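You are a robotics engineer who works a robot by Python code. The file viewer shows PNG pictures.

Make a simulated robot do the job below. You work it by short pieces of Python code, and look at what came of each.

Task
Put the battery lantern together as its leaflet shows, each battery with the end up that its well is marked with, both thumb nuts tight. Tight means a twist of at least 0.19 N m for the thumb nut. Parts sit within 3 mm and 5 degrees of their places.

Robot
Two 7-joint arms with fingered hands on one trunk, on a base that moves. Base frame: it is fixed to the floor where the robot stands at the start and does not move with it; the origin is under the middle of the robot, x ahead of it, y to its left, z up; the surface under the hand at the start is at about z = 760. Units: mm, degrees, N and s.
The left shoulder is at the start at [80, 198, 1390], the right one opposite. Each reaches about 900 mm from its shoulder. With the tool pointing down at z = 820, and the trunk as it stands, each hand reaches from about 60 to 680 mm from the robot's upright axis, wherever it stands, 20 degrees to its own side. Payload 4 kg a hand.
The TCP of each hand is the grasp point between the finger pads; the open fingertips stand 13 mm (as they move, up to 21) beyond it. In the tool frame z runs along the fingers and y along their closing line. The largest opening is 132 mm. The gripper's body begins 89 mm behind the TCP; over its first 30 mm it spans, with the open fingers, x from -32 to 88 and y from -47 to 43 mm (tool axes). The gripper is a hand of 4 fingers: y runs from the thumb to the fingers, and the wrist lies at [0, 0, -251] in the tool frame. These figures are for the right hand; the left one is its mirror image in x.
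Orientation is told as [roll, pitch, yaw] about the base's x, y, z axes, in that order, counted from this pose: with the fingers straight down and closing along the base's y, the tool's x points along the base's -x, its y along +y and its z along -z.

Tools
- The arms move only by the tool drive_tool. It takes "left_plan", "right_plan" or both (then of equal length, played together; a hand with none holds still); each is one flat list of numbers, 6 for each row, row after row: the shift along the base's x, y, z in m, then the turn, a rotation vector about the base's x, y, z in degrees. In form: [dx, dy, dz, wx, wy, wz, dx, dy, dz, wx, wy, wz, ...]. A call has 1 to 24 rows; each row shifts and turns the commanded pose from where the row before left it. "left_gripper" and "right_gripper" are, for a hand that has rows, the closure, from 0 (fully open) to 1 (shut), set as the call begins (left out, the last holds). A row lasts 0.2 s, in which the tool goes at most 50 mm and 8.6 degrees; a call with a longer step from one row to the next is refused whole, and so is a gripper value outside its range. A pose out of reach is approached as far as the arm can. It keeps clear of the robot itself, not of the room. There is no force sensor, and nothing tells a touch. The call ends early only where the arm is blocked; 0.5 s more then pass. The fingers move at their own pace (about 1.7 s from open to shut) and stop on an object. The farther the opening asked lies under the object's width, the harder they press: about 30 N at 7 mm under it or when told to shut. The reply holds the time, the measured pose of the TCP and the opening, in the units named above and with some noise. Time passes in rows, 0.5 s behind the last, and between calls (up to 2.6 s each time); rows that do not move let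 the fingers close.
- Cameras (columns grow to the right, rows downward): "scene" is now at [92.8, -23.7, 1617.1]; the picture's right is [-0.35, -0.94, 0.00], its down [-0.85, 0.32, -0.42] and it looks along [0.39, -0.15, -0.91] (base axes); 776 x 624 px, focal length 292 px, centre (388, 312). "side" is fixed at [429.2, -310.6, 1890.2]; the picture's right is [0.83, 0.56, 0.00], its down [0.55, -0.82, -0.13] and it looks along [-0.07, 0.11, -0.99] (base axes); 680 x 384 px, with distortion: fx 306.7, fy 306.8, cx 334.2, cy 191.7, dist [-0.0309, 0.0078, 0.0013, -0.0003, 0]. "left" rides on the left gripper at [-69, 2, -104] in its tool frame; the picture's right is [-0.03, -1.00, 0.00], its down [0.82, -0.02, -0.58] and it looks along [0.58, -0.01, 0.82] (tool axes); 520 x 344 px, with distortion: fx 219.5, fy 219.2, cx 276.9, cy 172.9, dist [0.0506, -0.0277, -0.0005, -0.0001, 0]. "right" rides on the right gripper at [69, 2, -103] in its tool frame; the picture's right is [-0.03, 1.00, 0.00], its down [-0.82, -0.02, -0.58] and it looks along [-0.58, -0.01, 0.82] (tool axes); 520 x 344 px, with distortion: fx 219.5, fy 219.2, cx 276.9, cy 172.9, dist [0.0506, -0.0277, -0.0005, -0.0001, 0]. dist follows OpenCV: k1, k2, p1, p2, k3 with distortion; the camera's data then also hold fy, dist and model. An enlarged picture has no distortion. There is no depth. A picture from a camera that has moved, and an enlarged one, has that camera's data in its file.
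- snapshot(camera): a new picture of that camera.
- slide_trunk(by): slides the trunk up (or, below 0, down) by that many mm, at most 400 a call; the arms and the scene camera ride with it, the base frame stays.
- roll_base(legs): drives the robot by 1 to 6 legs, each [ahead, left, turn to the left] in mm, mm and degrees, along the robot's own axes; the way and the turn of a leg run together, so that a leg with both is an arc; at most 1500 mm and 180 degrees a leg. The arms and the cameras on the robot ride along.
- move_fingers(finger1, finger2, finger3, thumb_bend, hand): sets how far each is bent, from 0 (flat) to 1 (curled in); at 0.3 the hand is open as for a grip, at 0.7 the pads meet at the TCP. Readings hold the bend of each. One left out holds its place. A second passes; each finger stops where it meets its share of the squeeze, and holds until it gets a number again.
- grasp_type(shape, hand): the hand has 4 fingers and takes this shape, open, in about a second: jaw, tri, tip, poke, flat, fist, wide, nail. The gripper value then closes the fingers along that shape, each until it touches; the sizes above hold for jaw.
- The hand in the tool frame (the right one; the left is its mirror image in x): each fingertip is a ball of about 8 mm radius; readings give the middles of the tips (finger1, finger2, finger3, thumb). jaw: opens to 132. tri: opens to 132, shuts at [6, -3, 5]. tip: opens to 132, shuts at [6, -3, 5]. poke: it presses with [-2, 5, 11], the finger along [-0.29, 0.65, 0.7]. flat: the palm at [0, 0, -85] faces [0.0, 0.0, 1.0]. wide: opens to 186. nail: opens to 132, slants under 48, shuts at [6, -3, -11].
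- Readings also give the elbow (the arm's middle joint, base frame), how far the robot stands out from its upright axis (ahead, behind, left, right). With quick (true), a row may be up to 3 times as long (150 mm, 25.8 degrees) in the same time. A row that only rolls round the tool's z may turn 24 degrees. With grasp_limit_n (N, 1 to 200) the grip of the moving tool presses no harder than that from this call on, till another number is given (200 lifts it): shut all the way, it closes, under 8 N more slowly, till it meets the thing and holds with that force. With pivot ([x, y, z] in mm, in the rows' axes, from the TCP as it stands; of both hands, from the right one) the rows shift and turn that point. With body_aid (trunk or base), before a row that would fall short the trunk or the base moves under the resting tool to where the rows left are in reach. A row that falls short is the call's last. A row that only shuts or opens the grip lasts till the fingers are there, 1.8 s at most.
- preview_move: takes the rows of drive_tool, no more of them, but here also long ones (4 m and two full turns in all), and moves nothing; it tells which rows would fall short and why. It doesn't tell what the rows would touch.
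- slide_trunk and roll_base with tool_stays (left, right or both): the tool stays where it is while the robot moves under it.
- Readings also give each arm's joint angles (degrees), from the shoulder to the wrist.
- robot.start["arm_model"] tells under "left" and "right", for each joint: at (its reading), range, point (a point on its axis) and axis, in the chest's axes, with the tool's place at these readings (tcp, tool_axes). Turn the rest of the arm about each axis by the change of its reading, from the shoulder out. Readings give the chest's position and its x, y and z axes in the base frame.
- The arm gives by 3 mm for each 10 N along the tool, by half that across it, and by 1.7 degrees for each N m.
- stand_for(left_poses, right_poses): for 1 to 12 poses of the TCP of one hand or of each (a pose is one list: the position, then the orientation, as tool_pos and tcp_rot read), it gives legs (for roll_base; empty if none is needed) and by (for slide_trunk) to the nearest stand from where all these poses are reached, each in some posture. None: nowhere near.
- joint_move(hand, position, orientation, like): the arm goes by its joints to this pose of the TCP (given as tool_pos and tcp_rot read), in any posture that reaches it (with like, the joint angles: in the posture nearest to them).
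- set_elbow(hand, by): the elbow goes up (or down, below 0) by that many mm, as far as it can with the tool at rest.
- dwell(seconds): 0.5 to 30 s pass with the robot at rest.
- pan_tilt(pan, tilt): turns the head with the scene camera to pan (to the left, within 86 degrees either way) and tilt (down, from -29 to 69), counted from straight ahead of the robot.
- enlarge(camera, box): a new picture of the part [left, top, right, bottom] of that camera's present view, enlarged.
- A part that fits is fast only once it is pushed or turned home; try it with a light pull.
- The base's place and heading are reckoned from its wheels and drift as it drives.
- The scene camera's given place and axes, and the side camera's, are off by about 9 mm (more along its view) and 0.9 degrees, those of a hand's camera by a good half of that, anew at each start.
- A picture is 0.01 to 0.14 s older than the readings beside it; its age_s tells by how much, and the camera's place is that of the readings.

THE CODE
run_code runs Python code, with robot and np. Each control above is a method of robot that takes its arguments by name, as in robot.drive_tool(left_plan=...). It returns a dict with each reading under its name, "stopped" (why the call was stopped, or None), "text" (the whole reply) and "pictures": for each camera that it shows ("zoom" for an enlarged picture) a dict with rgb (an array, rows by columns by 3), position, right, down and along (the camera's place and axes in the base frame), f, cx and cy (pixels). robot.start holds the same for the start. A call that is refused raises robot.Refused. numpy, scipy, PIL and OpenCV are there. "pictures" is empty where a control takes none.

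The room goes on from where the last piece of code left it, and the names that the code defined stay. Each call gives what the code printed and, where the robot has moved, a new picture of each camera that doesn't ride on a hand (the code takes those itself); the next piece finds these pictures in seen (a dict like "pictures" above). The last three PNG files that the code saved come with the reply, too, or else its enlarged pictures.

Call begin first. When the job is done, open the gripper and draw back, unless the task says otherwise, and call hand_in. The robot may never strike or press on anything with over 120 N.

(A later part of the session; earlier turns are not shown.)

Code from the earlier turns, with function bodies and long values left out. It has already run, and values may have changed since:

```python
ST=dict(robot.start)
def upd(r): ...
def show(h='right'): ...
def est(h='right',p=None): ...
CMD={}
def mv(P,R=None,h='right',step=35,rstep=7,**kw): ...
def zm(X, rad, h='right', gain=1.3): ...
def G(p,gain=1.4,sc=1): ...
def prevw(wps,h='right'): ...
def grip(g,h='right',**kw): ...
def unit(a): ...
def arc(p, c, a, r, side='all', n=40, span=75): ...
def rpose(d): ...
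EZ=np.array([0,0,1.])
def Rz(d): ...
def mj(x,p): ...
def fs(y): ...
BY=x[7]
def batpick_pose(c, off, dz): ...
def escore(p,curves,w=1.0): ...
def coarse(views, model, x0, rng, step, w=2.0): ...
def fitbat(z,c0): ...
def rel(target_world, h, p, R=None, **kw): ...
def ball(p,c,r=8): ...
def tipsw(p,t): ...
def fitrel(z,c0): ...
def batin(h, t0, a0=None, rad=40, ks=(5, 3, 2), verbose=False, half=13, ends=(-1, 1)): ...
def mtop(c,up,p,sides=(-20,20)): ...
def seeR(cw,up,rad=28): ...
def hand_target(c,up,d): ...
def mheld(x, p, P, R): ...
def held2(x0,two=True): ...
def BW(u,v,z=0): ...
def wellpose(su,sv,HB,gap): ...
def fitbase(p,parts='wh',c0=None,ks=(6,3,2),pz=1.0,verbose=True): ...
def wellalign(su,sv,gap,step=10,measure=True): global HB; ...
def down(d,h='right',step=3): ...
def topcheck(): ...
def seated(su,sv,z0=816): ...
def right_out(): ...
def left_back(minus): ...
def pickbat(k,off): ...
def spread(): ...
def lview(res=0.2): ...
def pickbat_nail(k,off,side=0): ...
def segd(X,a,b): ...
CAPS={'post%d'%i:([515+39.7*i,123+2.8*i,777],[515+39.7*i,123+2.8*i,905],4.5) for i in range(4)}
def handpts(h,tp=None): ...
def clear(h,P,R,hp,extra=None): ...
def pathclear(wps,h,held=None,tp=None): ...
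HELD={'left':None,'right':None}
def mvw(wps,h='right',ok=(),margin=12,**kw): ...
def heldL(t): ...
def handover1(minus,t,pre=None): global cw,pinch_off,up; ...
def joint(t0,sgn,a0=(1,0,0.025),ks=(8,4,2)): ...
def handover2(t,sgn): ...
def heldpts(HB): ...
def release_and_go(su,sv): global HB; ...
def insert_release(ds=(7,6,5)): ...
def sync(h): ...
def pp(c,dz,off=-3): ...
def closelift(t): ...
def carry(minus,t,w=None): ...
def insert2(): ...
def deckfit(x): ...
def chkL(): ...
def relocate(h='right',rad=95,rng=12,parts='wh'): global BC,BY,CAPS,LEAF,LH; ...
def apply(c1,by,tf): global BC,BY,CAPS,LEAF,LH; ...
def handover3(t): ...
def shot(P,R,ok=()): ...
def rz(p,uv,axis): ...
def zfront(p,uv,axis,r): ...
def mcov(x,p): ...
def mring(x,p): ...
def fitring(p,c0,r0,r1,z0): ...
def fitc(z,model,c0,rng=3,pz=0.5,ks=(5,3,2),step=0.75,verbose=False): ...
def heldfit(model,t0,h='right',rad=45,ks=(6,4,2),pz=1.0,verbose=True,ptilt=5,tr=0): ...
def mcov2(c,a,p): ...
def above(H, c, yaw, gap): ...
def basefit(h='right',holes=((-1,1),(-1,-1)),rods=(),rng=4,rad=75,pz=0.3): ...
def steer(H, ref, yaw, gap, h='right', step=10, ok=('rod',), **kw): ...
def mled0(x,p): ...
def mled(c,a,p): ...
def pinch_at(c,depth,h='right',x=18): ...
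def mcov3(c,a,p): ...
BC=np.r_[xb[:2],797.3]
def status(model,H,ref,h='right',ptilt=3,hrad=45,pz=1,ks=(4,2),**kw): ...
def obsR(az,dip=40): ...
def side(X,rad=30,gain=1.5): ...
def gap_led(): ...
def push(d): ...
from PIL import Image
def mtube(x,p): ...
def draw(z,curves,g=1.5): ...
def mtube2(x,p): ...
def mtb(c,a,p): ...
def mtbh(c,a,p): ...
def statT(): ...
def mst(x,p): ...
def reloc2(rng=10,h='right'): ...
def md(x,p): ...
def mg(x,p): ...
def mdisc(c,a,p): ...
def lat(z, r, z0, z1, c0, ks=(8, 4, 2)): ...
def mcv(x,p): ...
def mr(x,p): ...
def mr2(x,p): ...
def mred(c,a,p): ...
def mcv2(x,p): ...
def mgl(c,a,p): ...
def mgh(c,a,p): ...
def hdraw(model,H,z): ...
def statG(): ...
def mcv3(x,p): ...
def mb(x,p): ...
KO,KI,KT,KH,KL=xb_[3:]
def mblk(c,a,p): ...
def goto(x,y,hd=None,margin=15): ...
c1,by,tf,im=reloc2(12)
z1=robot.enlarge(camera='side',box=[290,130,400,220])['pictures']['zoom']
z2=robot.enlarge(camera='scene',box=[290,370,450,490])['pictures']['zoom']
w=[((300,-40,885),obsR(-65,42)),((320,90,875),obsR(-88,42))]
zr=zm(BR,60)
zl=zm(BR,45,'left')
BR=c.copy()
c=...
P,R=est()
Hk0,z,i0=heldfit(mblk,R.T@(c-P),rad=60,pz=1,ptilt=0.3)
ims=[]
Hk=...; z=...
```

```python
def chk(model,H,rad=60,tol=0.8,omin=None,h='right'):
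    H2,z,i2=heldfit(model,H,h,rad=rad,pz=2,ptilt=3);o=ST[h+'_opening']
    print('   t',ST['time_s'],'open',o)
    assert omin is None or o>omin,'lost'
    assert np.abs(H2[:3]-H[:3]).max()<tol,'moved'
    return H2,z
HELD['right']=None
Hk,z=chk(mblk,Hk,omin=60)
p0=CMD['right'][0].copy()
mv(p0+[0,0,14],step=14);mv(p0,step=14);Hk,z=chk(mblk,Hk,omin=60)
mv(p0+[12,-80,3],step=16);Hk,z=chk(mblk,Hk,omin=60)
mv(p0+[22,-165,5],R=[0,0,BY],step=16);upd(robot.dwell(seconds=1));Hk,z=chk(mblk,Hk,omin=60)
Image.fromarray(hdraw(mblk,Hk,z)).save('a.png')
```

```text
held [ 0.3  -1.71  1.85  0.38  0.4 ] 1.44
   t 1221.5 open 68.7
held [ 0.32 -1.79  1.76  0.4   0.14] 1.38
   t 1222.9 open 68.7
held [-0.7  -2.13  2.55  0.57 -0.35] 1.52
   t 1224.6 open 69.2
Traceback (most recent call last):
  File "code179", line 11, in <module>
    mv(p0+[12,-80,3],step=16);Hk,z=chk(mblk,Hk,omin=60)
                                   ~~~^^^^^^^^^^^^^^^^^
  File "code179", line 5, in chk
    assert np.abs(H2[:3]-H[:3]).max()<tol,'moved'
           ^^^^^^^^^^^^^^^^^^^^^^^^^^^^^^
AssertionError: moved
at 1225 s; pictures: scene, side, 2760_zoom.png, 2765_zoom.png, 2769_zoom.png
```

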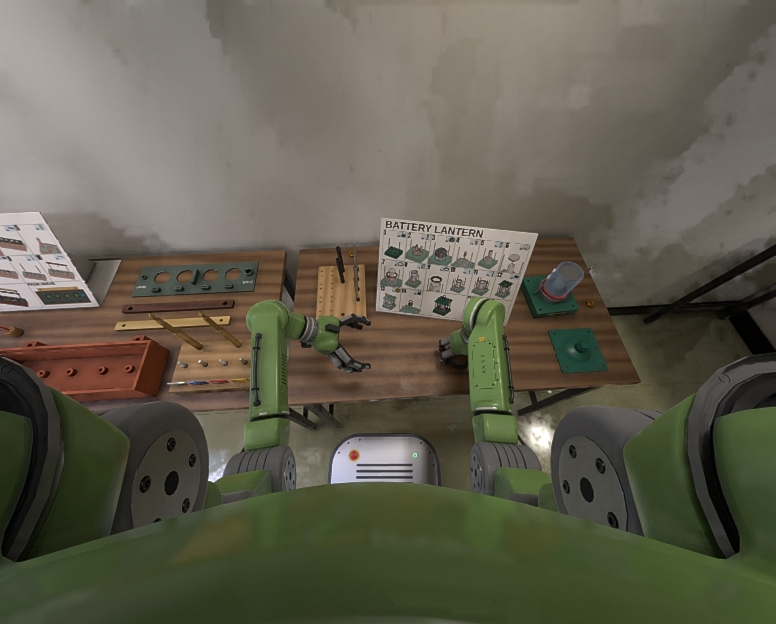

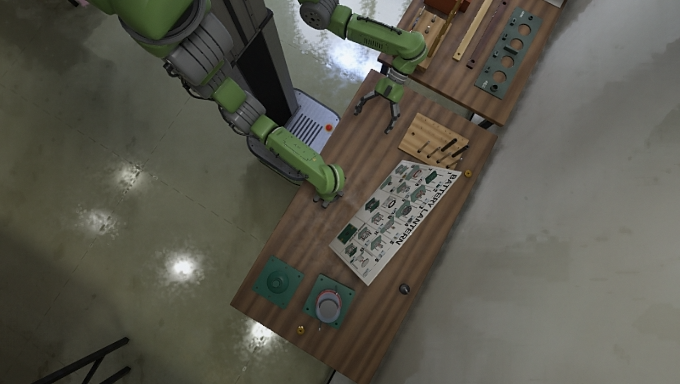

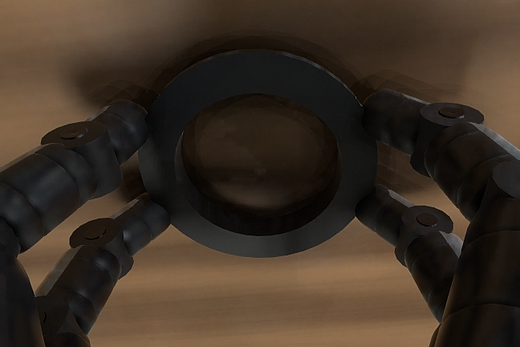

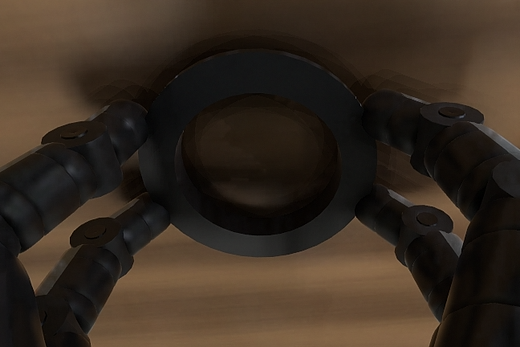

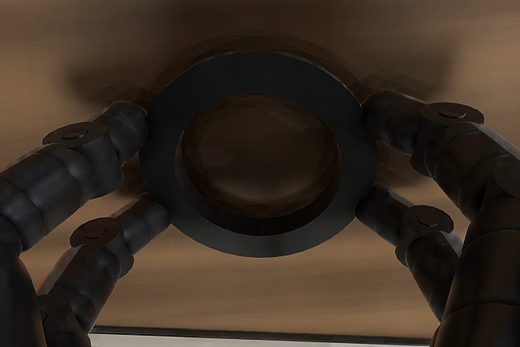

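```python
def mblk2(c,a,p):
    a=unit(a);return [arc(p,c,a,KO,'far',span=25),arc(p,c,a,KI,'near',span=70),arc(p,c,a,KI,'far',span=70),arc(p,c-a*KT,a,KO,'near',span=25)]
Hk,z,_=heldfit(mblk2,np.array([0.3,-1.8,2,0,0]),rad=60,pz=1,ptilt=1)
mv(p0+[22,-165,5],R=[0,0,BY],step=12);upd(robot.dwell(seconds=1));Hk,z=chk(mblk2,Hk,omin=60,tol=1.5)
HELD['right']=np.array([[37*np.cos(t),37*np.sin(t),8,6] for t in np.linspace(0,6.28,16)])
for zz in(830,900,975):
    mv([340,-275,zz],step=10);upd(robot.dwell(seconds=0.5));Hk,z=chk(mblk2,Hk,omin=60,tol=1.5)
Image.fromarray(hdraw(mblk2,Hk,z)).save('a.png')
```

```text
held [-0.67 -2.01  2.37  0.28 -0.1 ] 1.45
held [-0.74 -1.97  2.56  0.39  0.02] 1.46
   t 1227.7 open 69.2
held [-2.1  -2.33  4.31  1.23 -0.67] 1.42
   t 1229.5 open 69.2
Traceback (most recent call last):
  File "code180", line 7, in <module>
    mv([340,-275,zz],step=10);upd(robot.dwell(seconds=0.5));Hk,z=chk(mblk2,Hk,omin=60,tol=1.5)
                                                                 ~~~^^^^^^^^^^^^^^^^^^^^^^^^^^
  File "code179", line 5, in chk
    assert np.abs(H2[:3]-H[:3]).max()<tol,'moved'
           ^^^^^^^^^^^^^^^^^^^^^^^^^^^^^^
AssertionError: moved
at 1230 s; pictures: scene, side, 2773_zoom.png, 2778_zoom.png, 2783_zoom.png
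```

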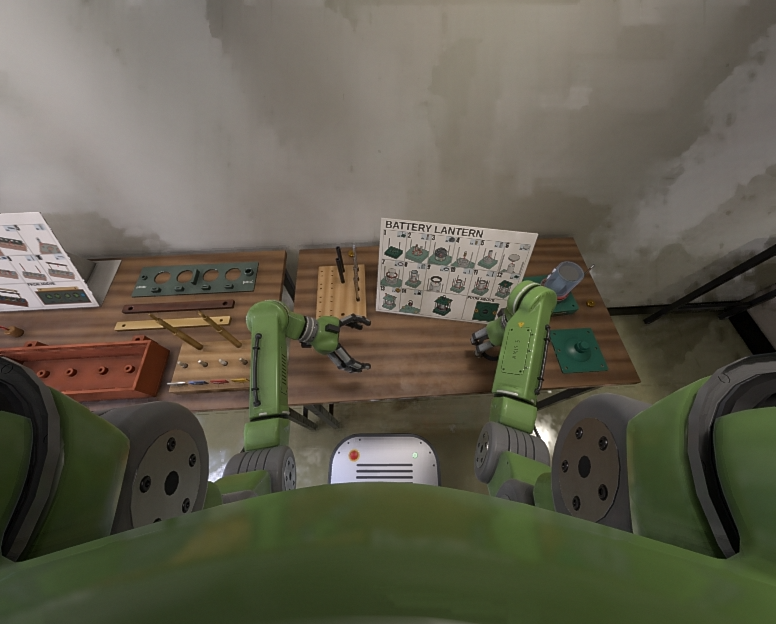

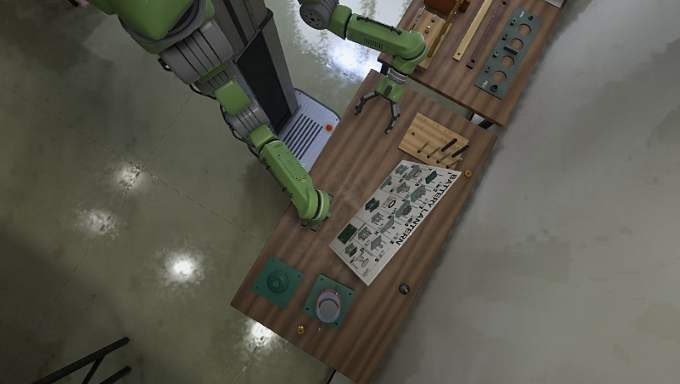

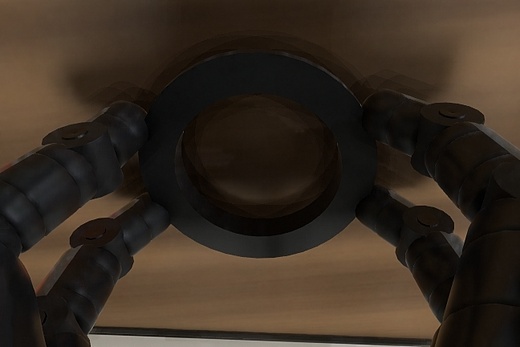

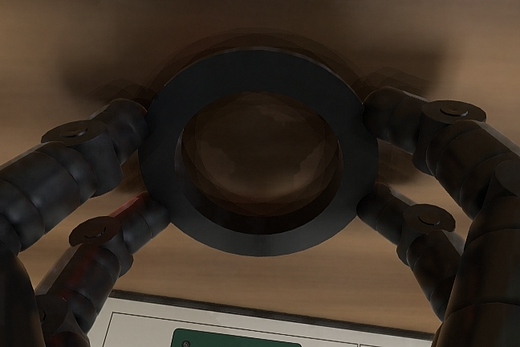

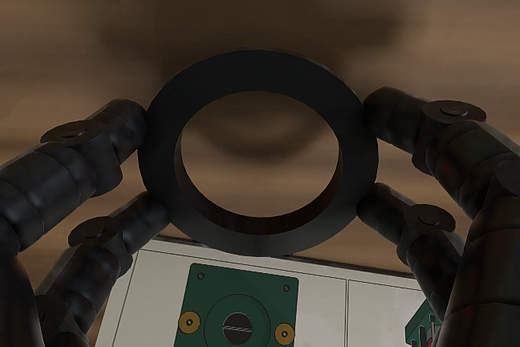

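```python
def mblk3(c,a,p):
    a=unit(a);return [arc(p,c,a,KO,'far',span=22),arc(p,c,a,KI,'near',span=70),arc(p,c-a*KH,a,KI,'far',span=55),arc(p,c-a*KT,a,KO,'near',span=25)]
Hk0=np.array([0.3,-1.8,2,0,0])
Hk,z,_=heldfit(mblk3,Hk0,rad=60,pz=1,ptilt=1);ims=[hdraw(mblk3,Hk,z)]
for zz in(900,975):
    mv([340,-275,zz],step=10);upd(robot.dwell(seconds=0.5));H2,z,_=heldfit(mblk3,Hk0,rad=60,pz=1,ptilt=1);print(ST['right_opening']);ims.append(hdraw(mblk3,H2,z))
    assert ST['right_opening']>60
Image.fromarray(np.hstack(ims)).save('a.png')
```

```text
held [-0.64 -2.02  2.51  0.6  -0.25] 1.83
held [-0.65 -2.02  2.68  0.8  -0.08] 1.56
69.2
held [-0.85 -2.04  3.19  1.07 -0.1 ] 2.17
69.2
at 1234 s; pictures: scene, side, a.png
```

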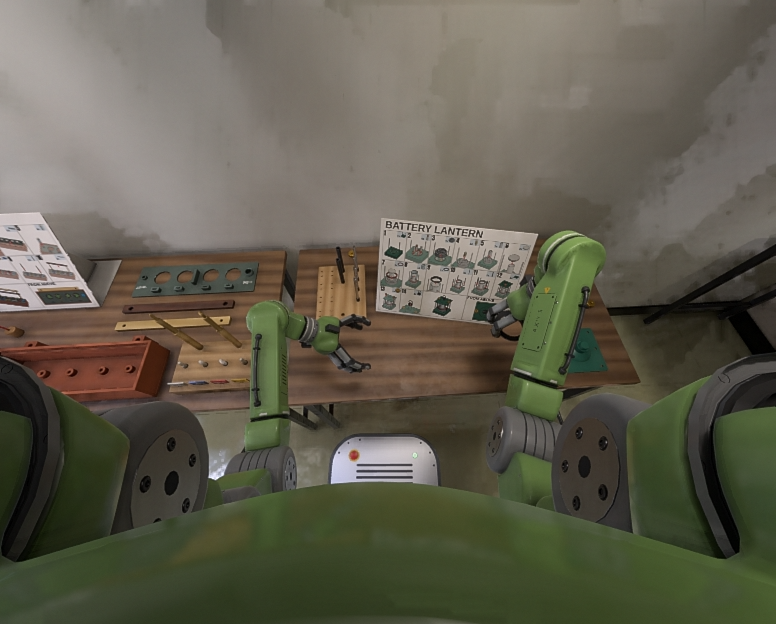

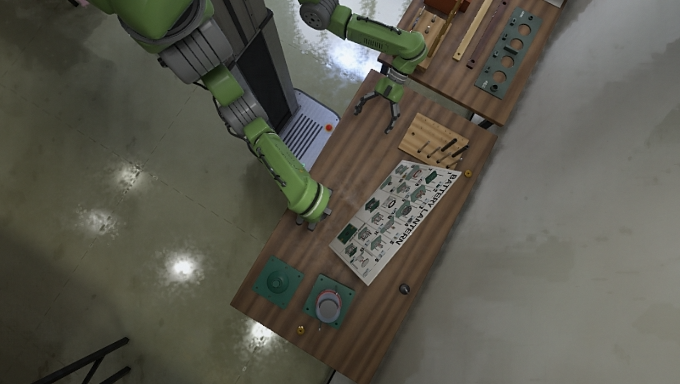

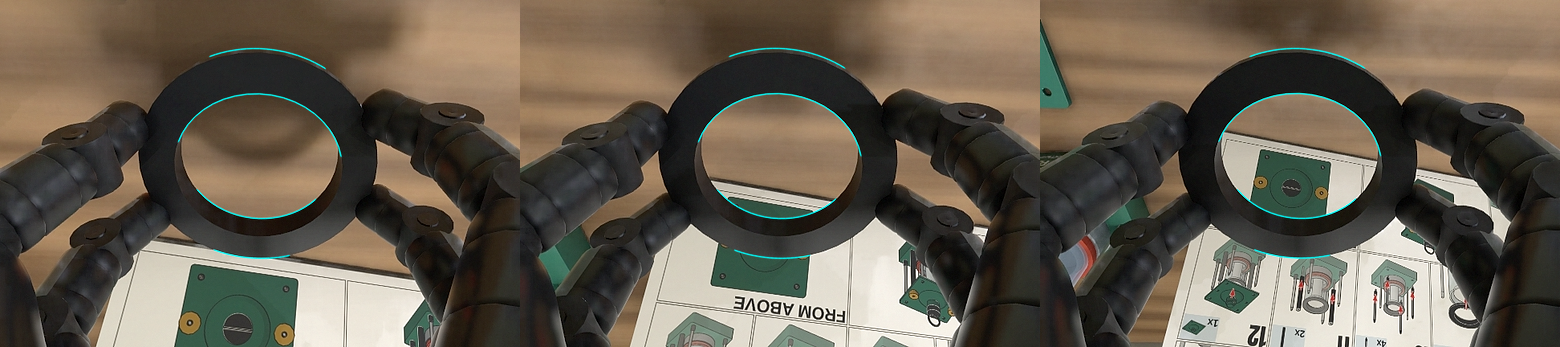

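```python
mvw([((300,-40,885),obsR(-65,42)),((196,-68,875),obsR(-55,38))],'left',step=30)
assert ST['right_opening']>60
goto(130,-195);show('right')
H2,z,_=heldfit(mblk3,Hk0,rad=60,pz=1,ptilt=1);i0=hdraw(mblk3,H2,z)
c1,by,tf,im=reloc2(12)
Image.fromarray(np.hstack([i0,im,side(BC+[0,0,130],60)])).save('a.png')
```

```text
left {'leaflet': 48}
right {'leaflet': 36, 'lan': 37, 'rod+1': 23, 'rod-1': 31}
base [-66.5  25.9   1. ] -> [127.4, -186.9, 1.0] None
right pos [ 534.8 -486.6  974.9] rot [0.  0.1 8.3] open 68.6 q [ 18.9 -32.7  74.6  73.3 114.3 154.7  -1.9] t 1240.1
held [-0.75 -2.18  3.18  0.47 -0.17] 2.13
fit [ 540.97 -500.56  797.32    8.44] med 0.26 ok 0.96
shift [1.9 1.6 0. ] 0.29
at 1240 s; pictures: scene, side, a.png
```

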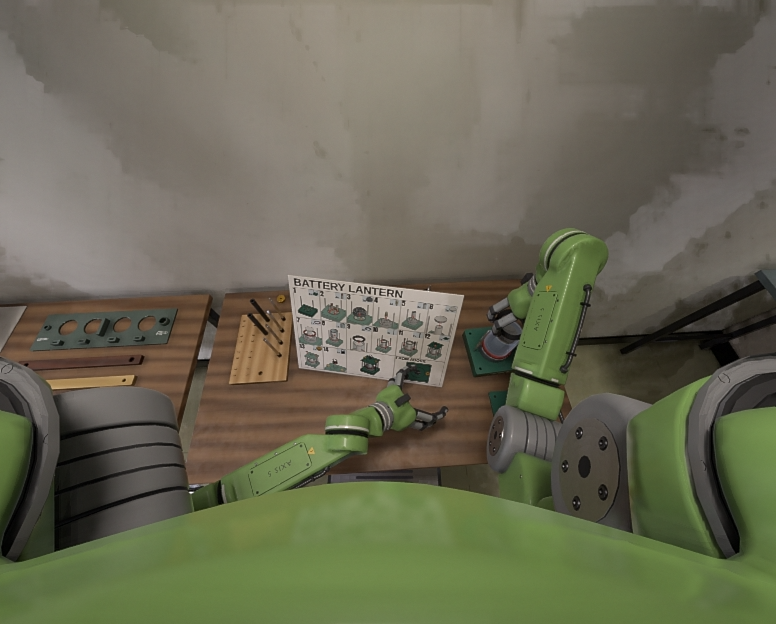

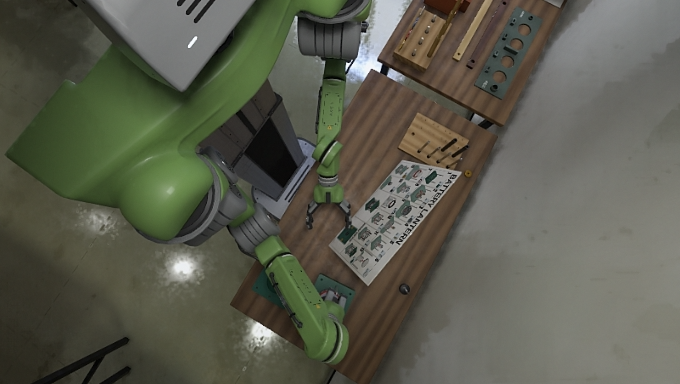

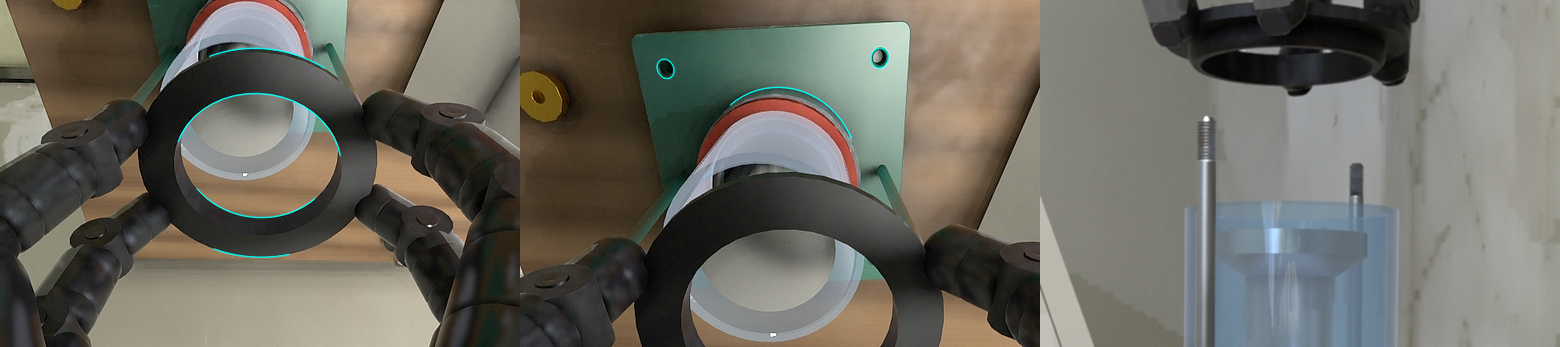

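```python
apply(c1,by,tf);Hk=np.array([-0.1,-2.0,2.3,0,0]);ref=np.array([0,0,120.7])
steer(Hk,ref,BY,50,step=8,ok=('rod','lan'));steer(Hk,ref,BY,10,step=6,ok=('rod','lan'))
im,cur,i2=status(mblk3,Hk,ref,hrad=60,ptilt=1)
zr=zm(BC+[0,0,120],45)
Image.fromarray(np.hstack([G(zr,1.5),side(BC+[0,0,120],35)])).resize((1560,516)).save('a.png')
```

```text
base seen at [-0.2  0.1 -0. ] part rel. seat [-5.9 11.5 55.1]
base seen at [ 0.1  0.2 -0. ] part rel. seat [ 0.3 -0.  50.2]
rel. seat [-0.1 -0.4  9.7] in-hand change [-0.6 -0.2  0.4  0.2 -0.3] cmd-meas [-1.2  1.4  0.2]
at 1244 s; pictures: scene, side, a.png
```

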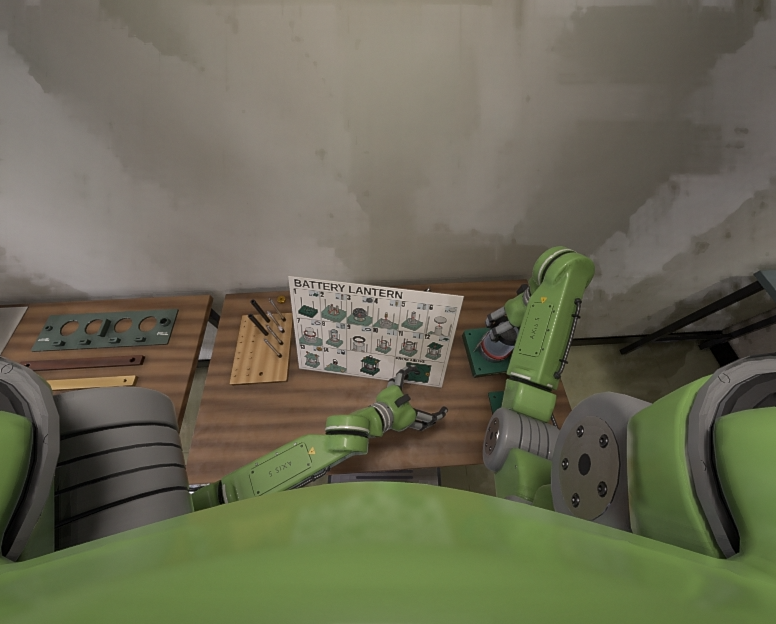

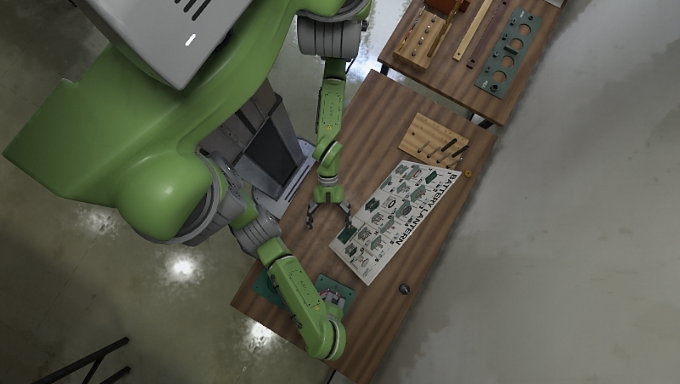

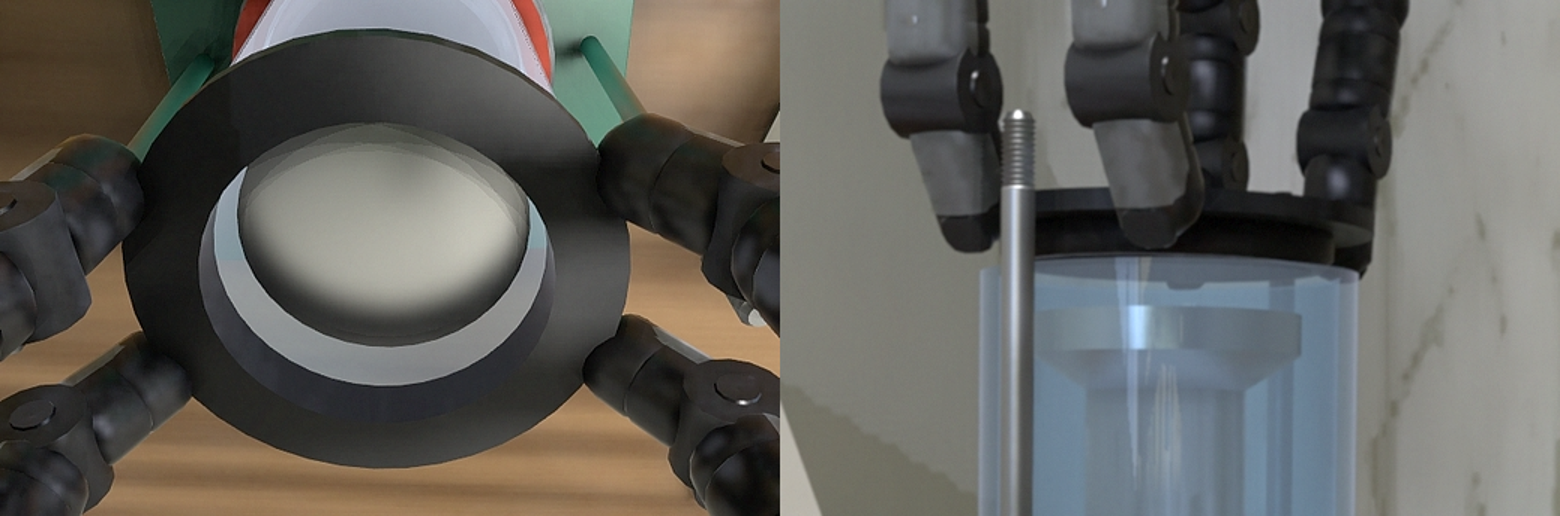

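```python
mv(CMD['right'][0]+[0,0.3,0]);ims=[]
for d in(5,3,2.5):
    down(d);im,cur,i2=status(mblk3,Hk,ref,hrad=60,ptilt=1);ims.append(side(BC+[0,0,118],35))
Image.fromarray(np.hstack(ims)).save('a.png')
assert cur[2]<1.5
grip(0.38);upd(robot.dwell(seconds=1));show('right');HELD['right']=None
mv(CMD['right'][0]*[1,1,0]+[0,0,975],step=8);upd(robot.dwell(seconds=0.5))
Image.fromarray(np.hstack([G(zm(BC+[0,0,100],60),1.4),side(BC+[0,0,105],40)])).resize((1560,516)).save('b.png')
```

```text
rel. seat [-0.2  0.3  4.9] in-hand change [-0.6 -0.2  0.6 -0.  -0.3] cmd-meas [-1.3 -0.4 -0. ]
rel. seat [-0.1  0.2  1.9] in-hand change [-0.6 -0.3  0.6 -0.  -0.2] cmd-meas [-0.8  0.1 -0.1]
rel. seat [-0.1  0.2  1.3] in-hand change [-0.7 -0.2  0.4 -0.2 -0.1] cmd-meas [-1.1 -0.1 -2. ]
right pos [ 540.9 -498.2  919.6] rot [ 0.  -0.4  8.4] open 81.4 q [ 20.5 -26.4  59.6  76.1 125.9 140.5   8. ] t 1250.7
at 1253 s; pictures: scene, side, a.png, b.png
```

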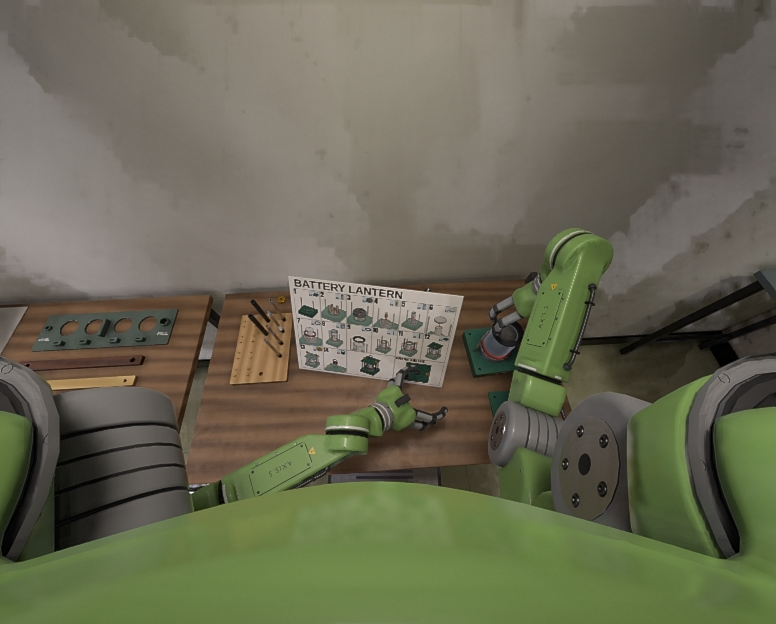

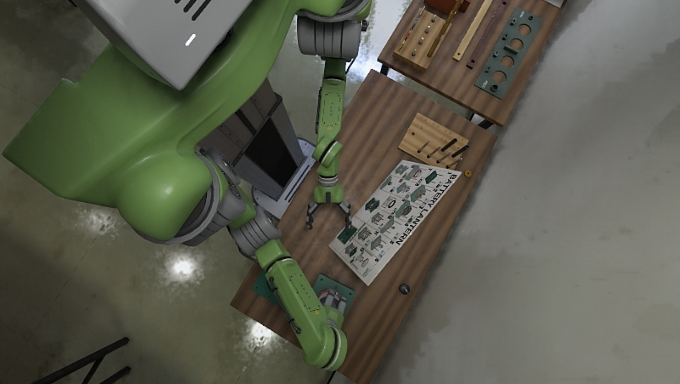

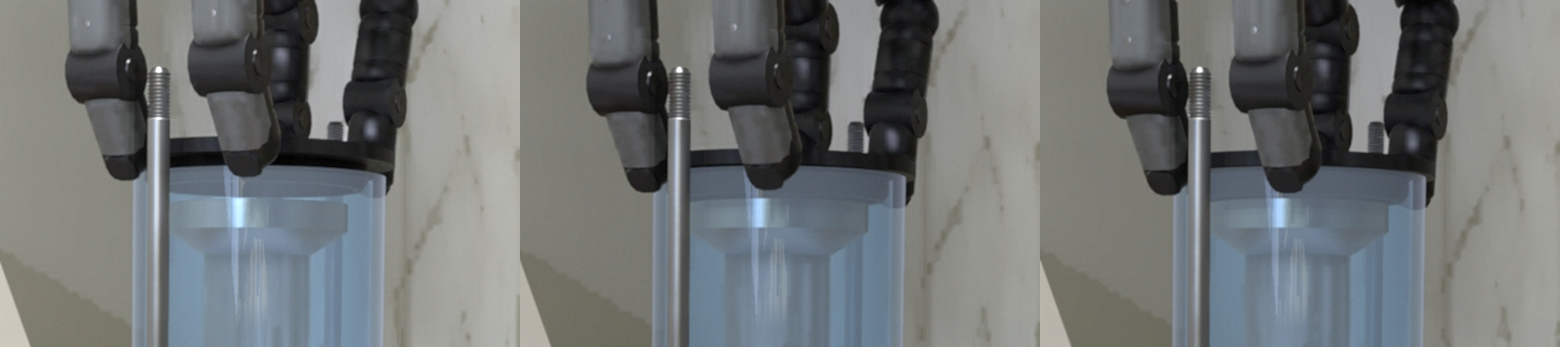

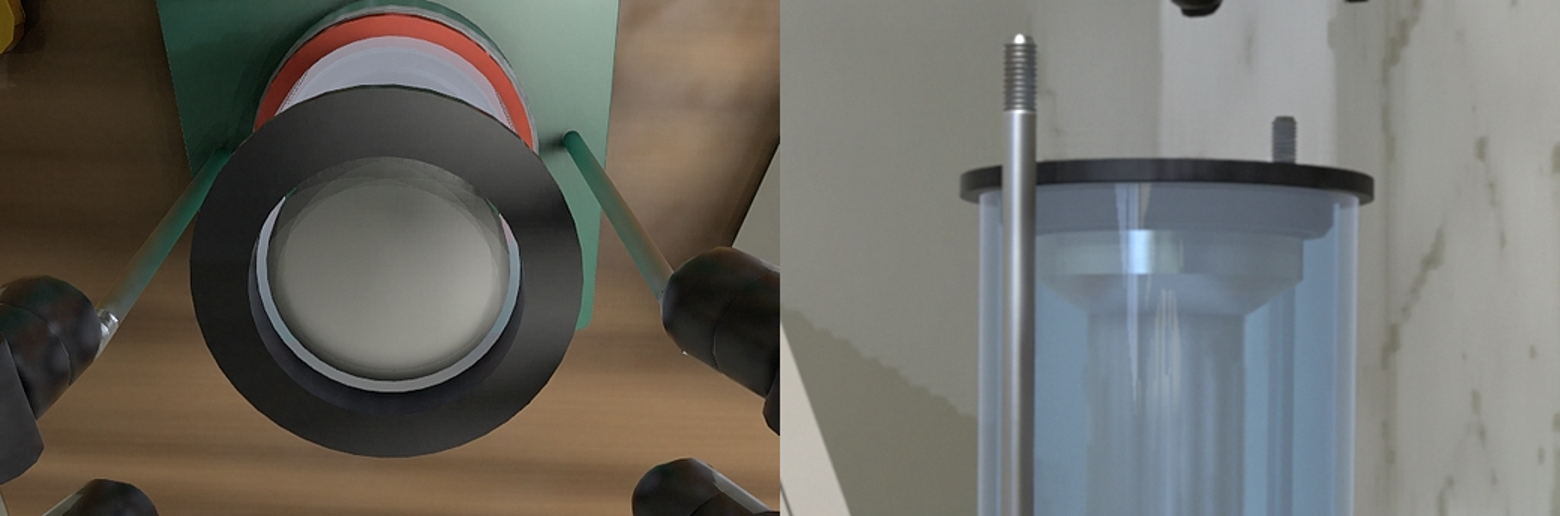

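```python
CAPS['lan']=(BC+[0,0,10],BC+[0,0,85],43)
z1=robot.enlarge(camera='scene',box=[228,288,308,372])['pictures']['zoom']
z2=robot.enlarge(camera='scene',box=[368,328,452,366])['pictures']['zoom']
Image.fromarray(G(z1,1.3)).save('a.png');Image.fromarray(G(z2,1.3)).save('b.png')
mvw([((560,-520,1000),None)])
upd(robot.grasp_type(shape='tri',hand='right'));print(ST['right_fingertips'],ST['right_bend'])
ims=[]
for g in(0.5,0.75,0.88,1.0):
    grip(g);upd(robot.dwell(seconds=0.5));print(g,ST['right_opening'],ST['right_fingertips'],ST['right_bend']);P,R=est();ims.append(G(zm(P+R@[5,0,5],45),1.6))
Image.fromarray(np.vstack([np.hstack(ims[:2]),np.hstack(ims[2:])])).save('c.png')
```

```text
[[17.7, 73.7, 5.4], [-18.4, 72.8, 3.9], [-18.1, -74.5, 5.3], [20.1, -73.6, 4.6]] [0.3, 0.3, 0.3, 0.32]
0.5 66.5 [[18.5, 40.8, 5.1], [-18.0, 40.9, 5.0], [-18.2, -40.7, 4.4], [19.2, -40.4, 4.8]] [0.5, 0.5, 0.5, 0.5]
0.75 32.3 [[17.7, 23.8, 5.3], [-18.0, 23.7, 5.4], [-17.3, -23.7, 4.8], [19.1, -24.3, 4.7]] [0.6, 0.6, 0.6, 0.6]
0.88 16.3 [[18.4, 16.2, 5.0], [-17.9, 15.9, 4.8], [-18.0, -16.3, 5.1], [19.3, -15.3, 4.7]] [0.65, 0.65, 0.65, 0.65]
1.0 0.0 [[17.9, 5.5, 5.5], [-18.0, 5.6, 4.6], [-17.8, -5.8, 4.9], [19.0, -4.9, 5.2]] [0.71, 0.71, 0.71, 0.7]
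at 1263 s; pictures: scene, side, a.png, b.png, c.png
```

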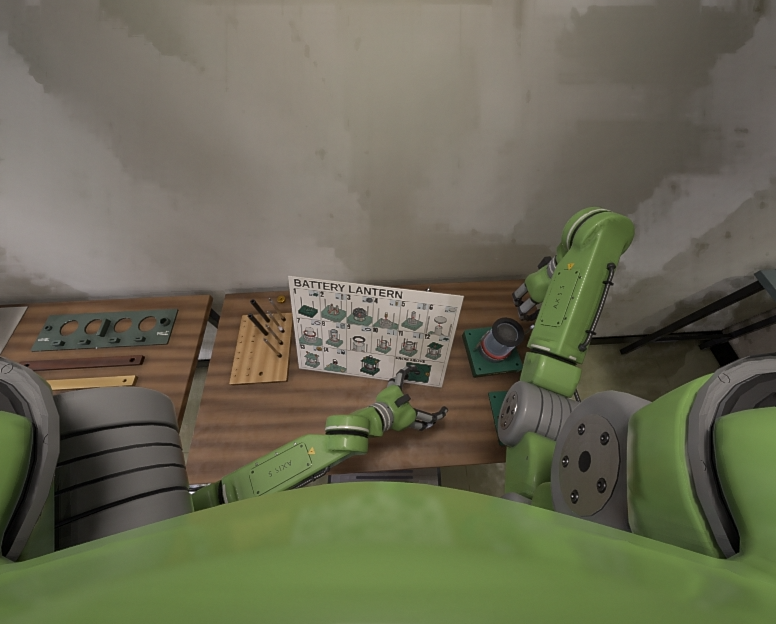

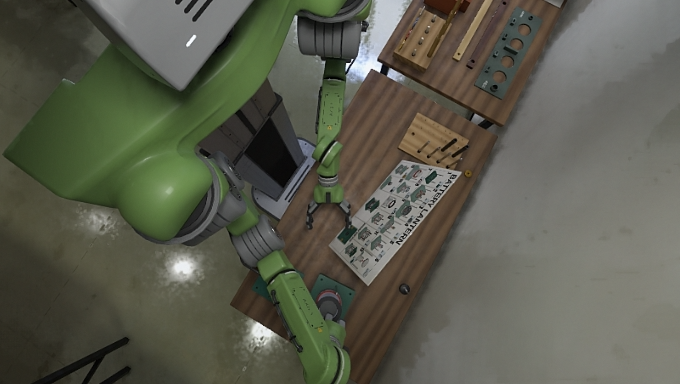

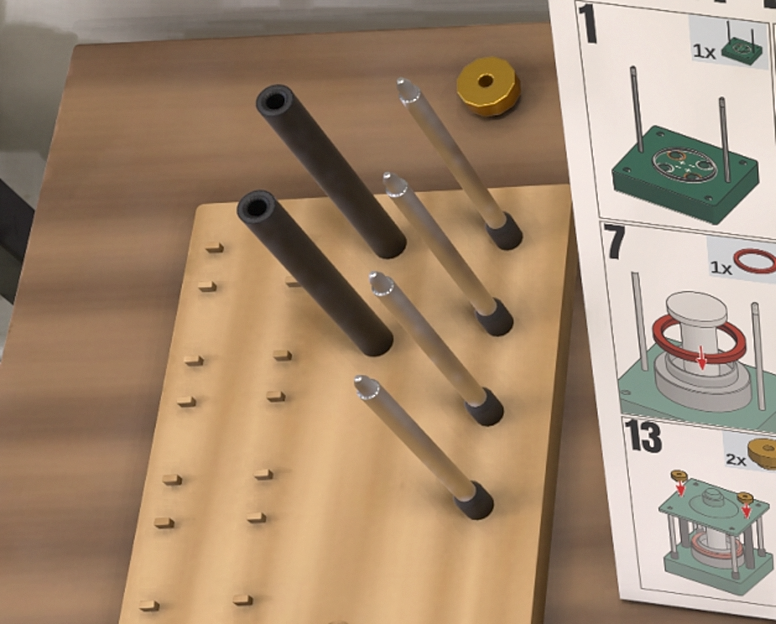

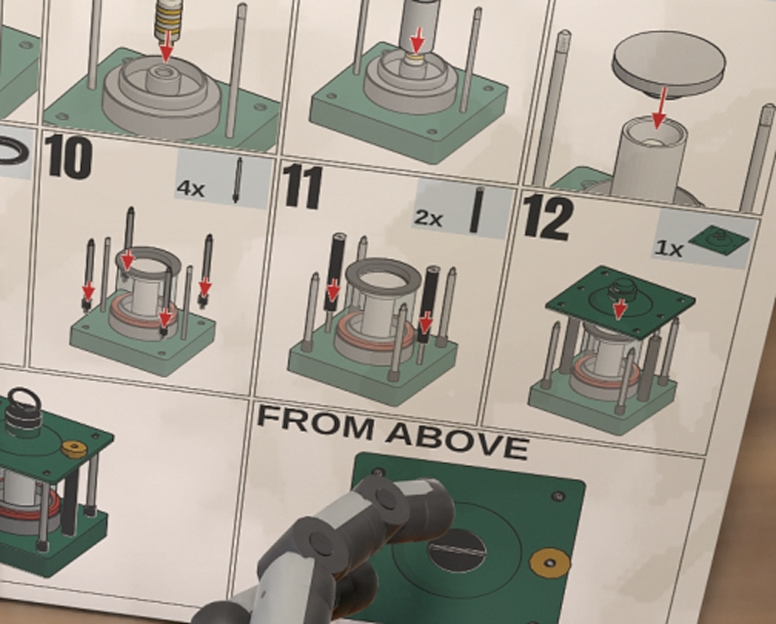

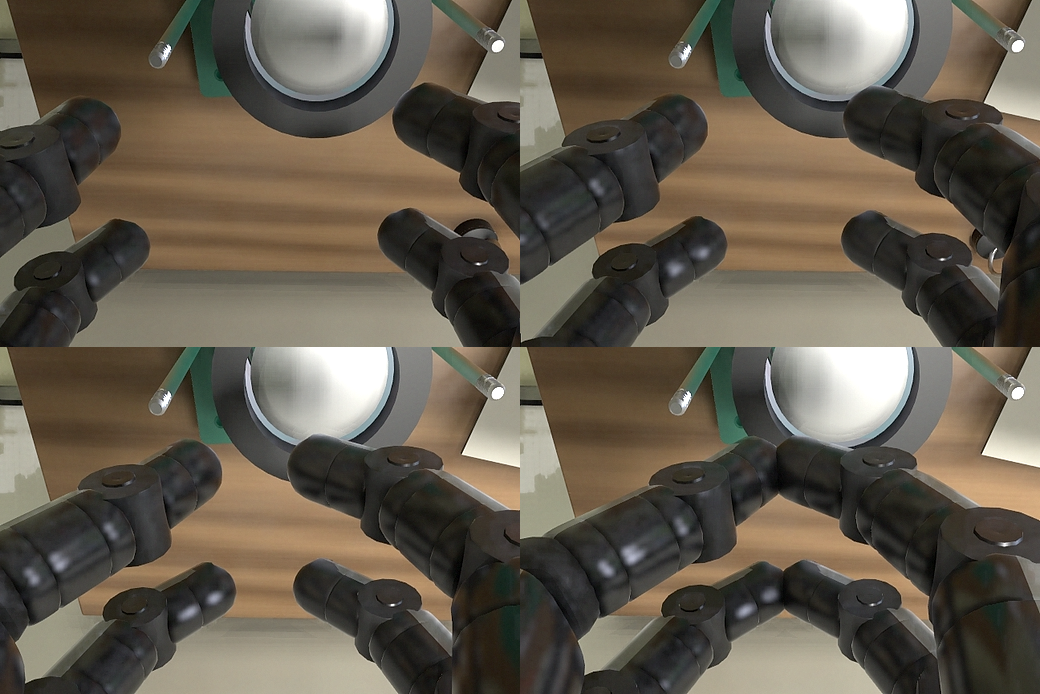

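```python
upd(robot.grasp_type(shape='jaw',hand='right'));grip(0.8)
mvw([((560,-500,1000),None)])
goto(-20,-20)
w=[((345,-60,895),obsR(-65,42)),((380,120,930),obsR(-88,50)),((430,300,980),obsR(-88,50)),((560,330,960),obsR(-90,45))]
print(prevw(w,'left'),{k:round(v) for k,v in pathclear(w,'left').items() if v<90})
mvw(w,'left',step=30);upd(robot.dwell(seconds=0.5));show('left');print(ST['left_elbow'])
zl=zm((590,140,845),85,'left')
Image.fromarray(G(zl,1.4)[::-1,::-1]).resize((1560,1032)).save('a.png')
```

```text
left {'leaflet': 55}
right {'leaflet': 40, 'lan': 61, 'rod+1': 49, 'rod-1': 60}
base [ 127.4 -186.9    1. ] -> [-14.7, -25.2, 1.0] None
every row is in reach {'table': 89, 'post0': 53, 'post1': 90}
left pos [560.2 332.5 959. ] rot [ 0.2 45.  90.2] open 104.6 q [  32.7   60.1    1.5   15.9   83.8 -129.8 -166.7] t 1275.8
[317.0, 348.1, 1241.3]
at 1276 s; pictures: scene, side, a.png
```

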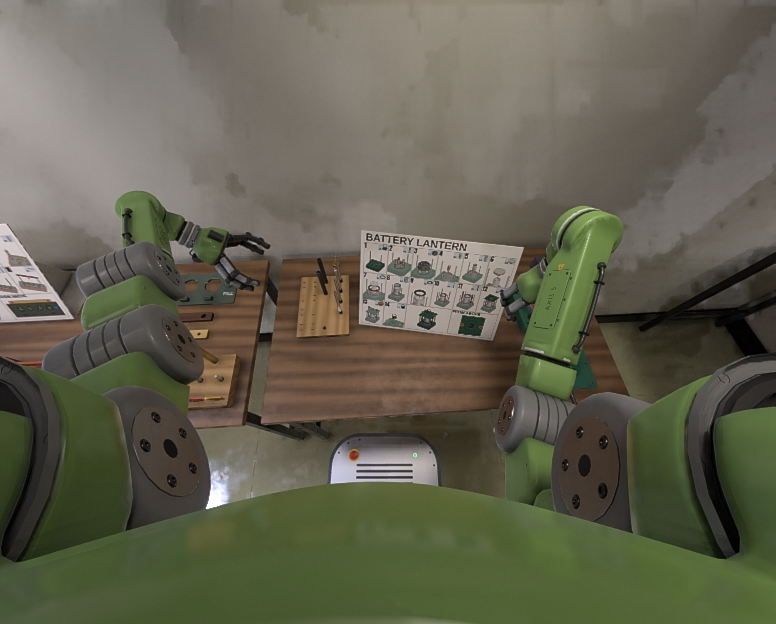

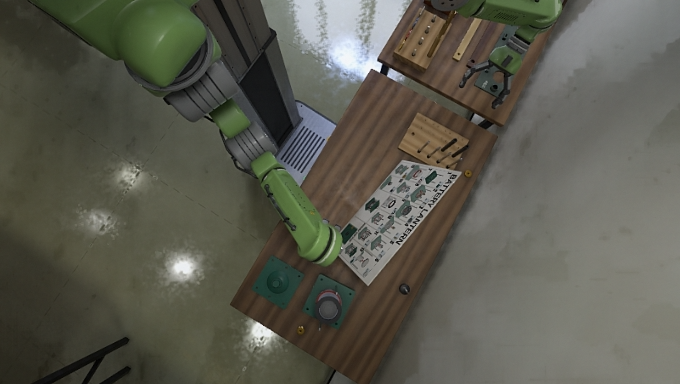

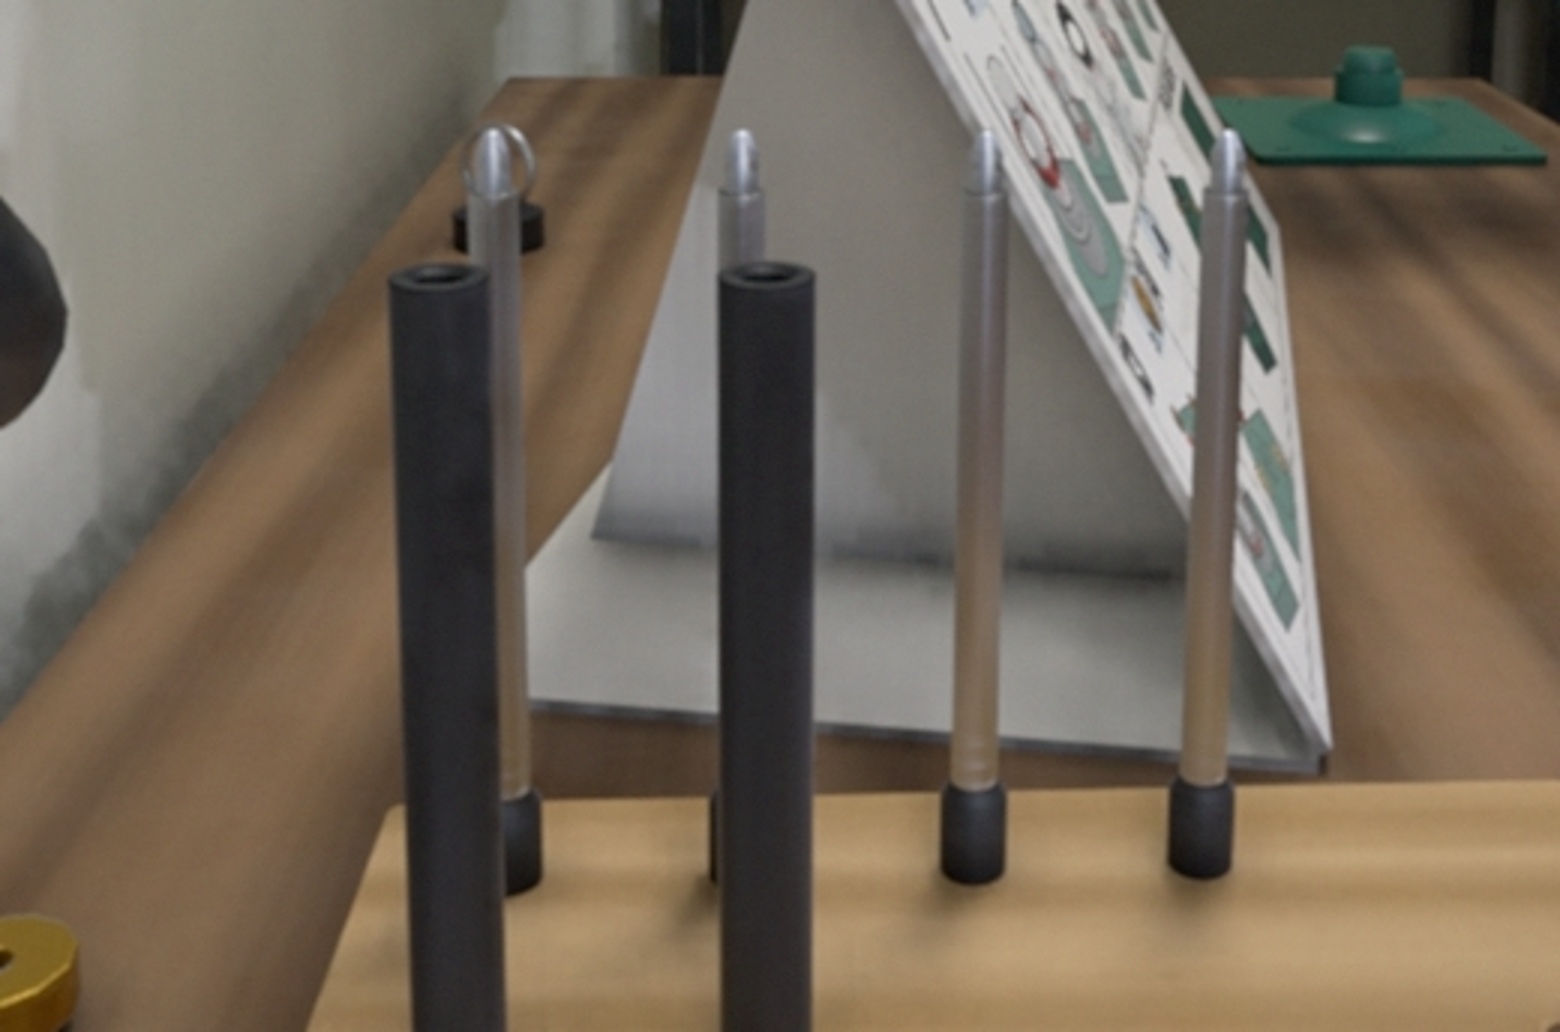

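```python
vL=[zl]
mvw([((430,330,975),obsR(-90,45))],'left',step=30)
w=[((410,-200,1010),None),((390,0,1020),[0,0,8])]
print(prevw(w),{k:round(v) for k,v in pathclear(w,'right').items() if v<90});mvw(w,step=30)
goto(130,-20);show('left');show('right')
w=[((560,135,1000),[0,0,5])]
print(prevw(w),{k:round(v) for k,v in pathclear(w,'right').items() if v<90});mvw(w,step=25);upd(robot.dwell(seconds=0.5));show('right');print(ST['right_elbow'])
zr=zm((585,150,860),85);zl=zm((585,140,845),85,'left')
Image.fromarray(np.hstack([G(zr,1.4),G(zl,1.4)[::-1,::-1]])).resize((1560,516)).save('a.png')
```

```text
every row is in reach {}
left {}
right {'leaflet': 52}
base [-14.7 -25.2   1. ] -> [126.4, -20.0, 1.5] None
left pos [568.7 336.5 974.5] rot [ 0.3 44.9 90.3] open 104.6 q [  40.9    8.3   57.    24.2  109.3 -162.7 -139.9] t 1283.2
right pos [ 529.8    8.  1021.9] rot [-0.1 -0.1  8. ] open 27.4 q [-33.6 -17.2  68.2  67.4 104.4 165.1  41.5] t 1283.2
every row is in reach {'leaflet': 35, 'post0': 83, 'post1': 78, 'post2': 79}
right pos [561.1 134.6 999.8] rot [0.1 0.  4.9] open 27.4 q [-43.5  17.1  32.8  65.2 115.4 153.4  65.1] t 1286.1
[351.4, -70.9, 1154.0]
at 1286 s; pictures: scene, side, a.png
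```

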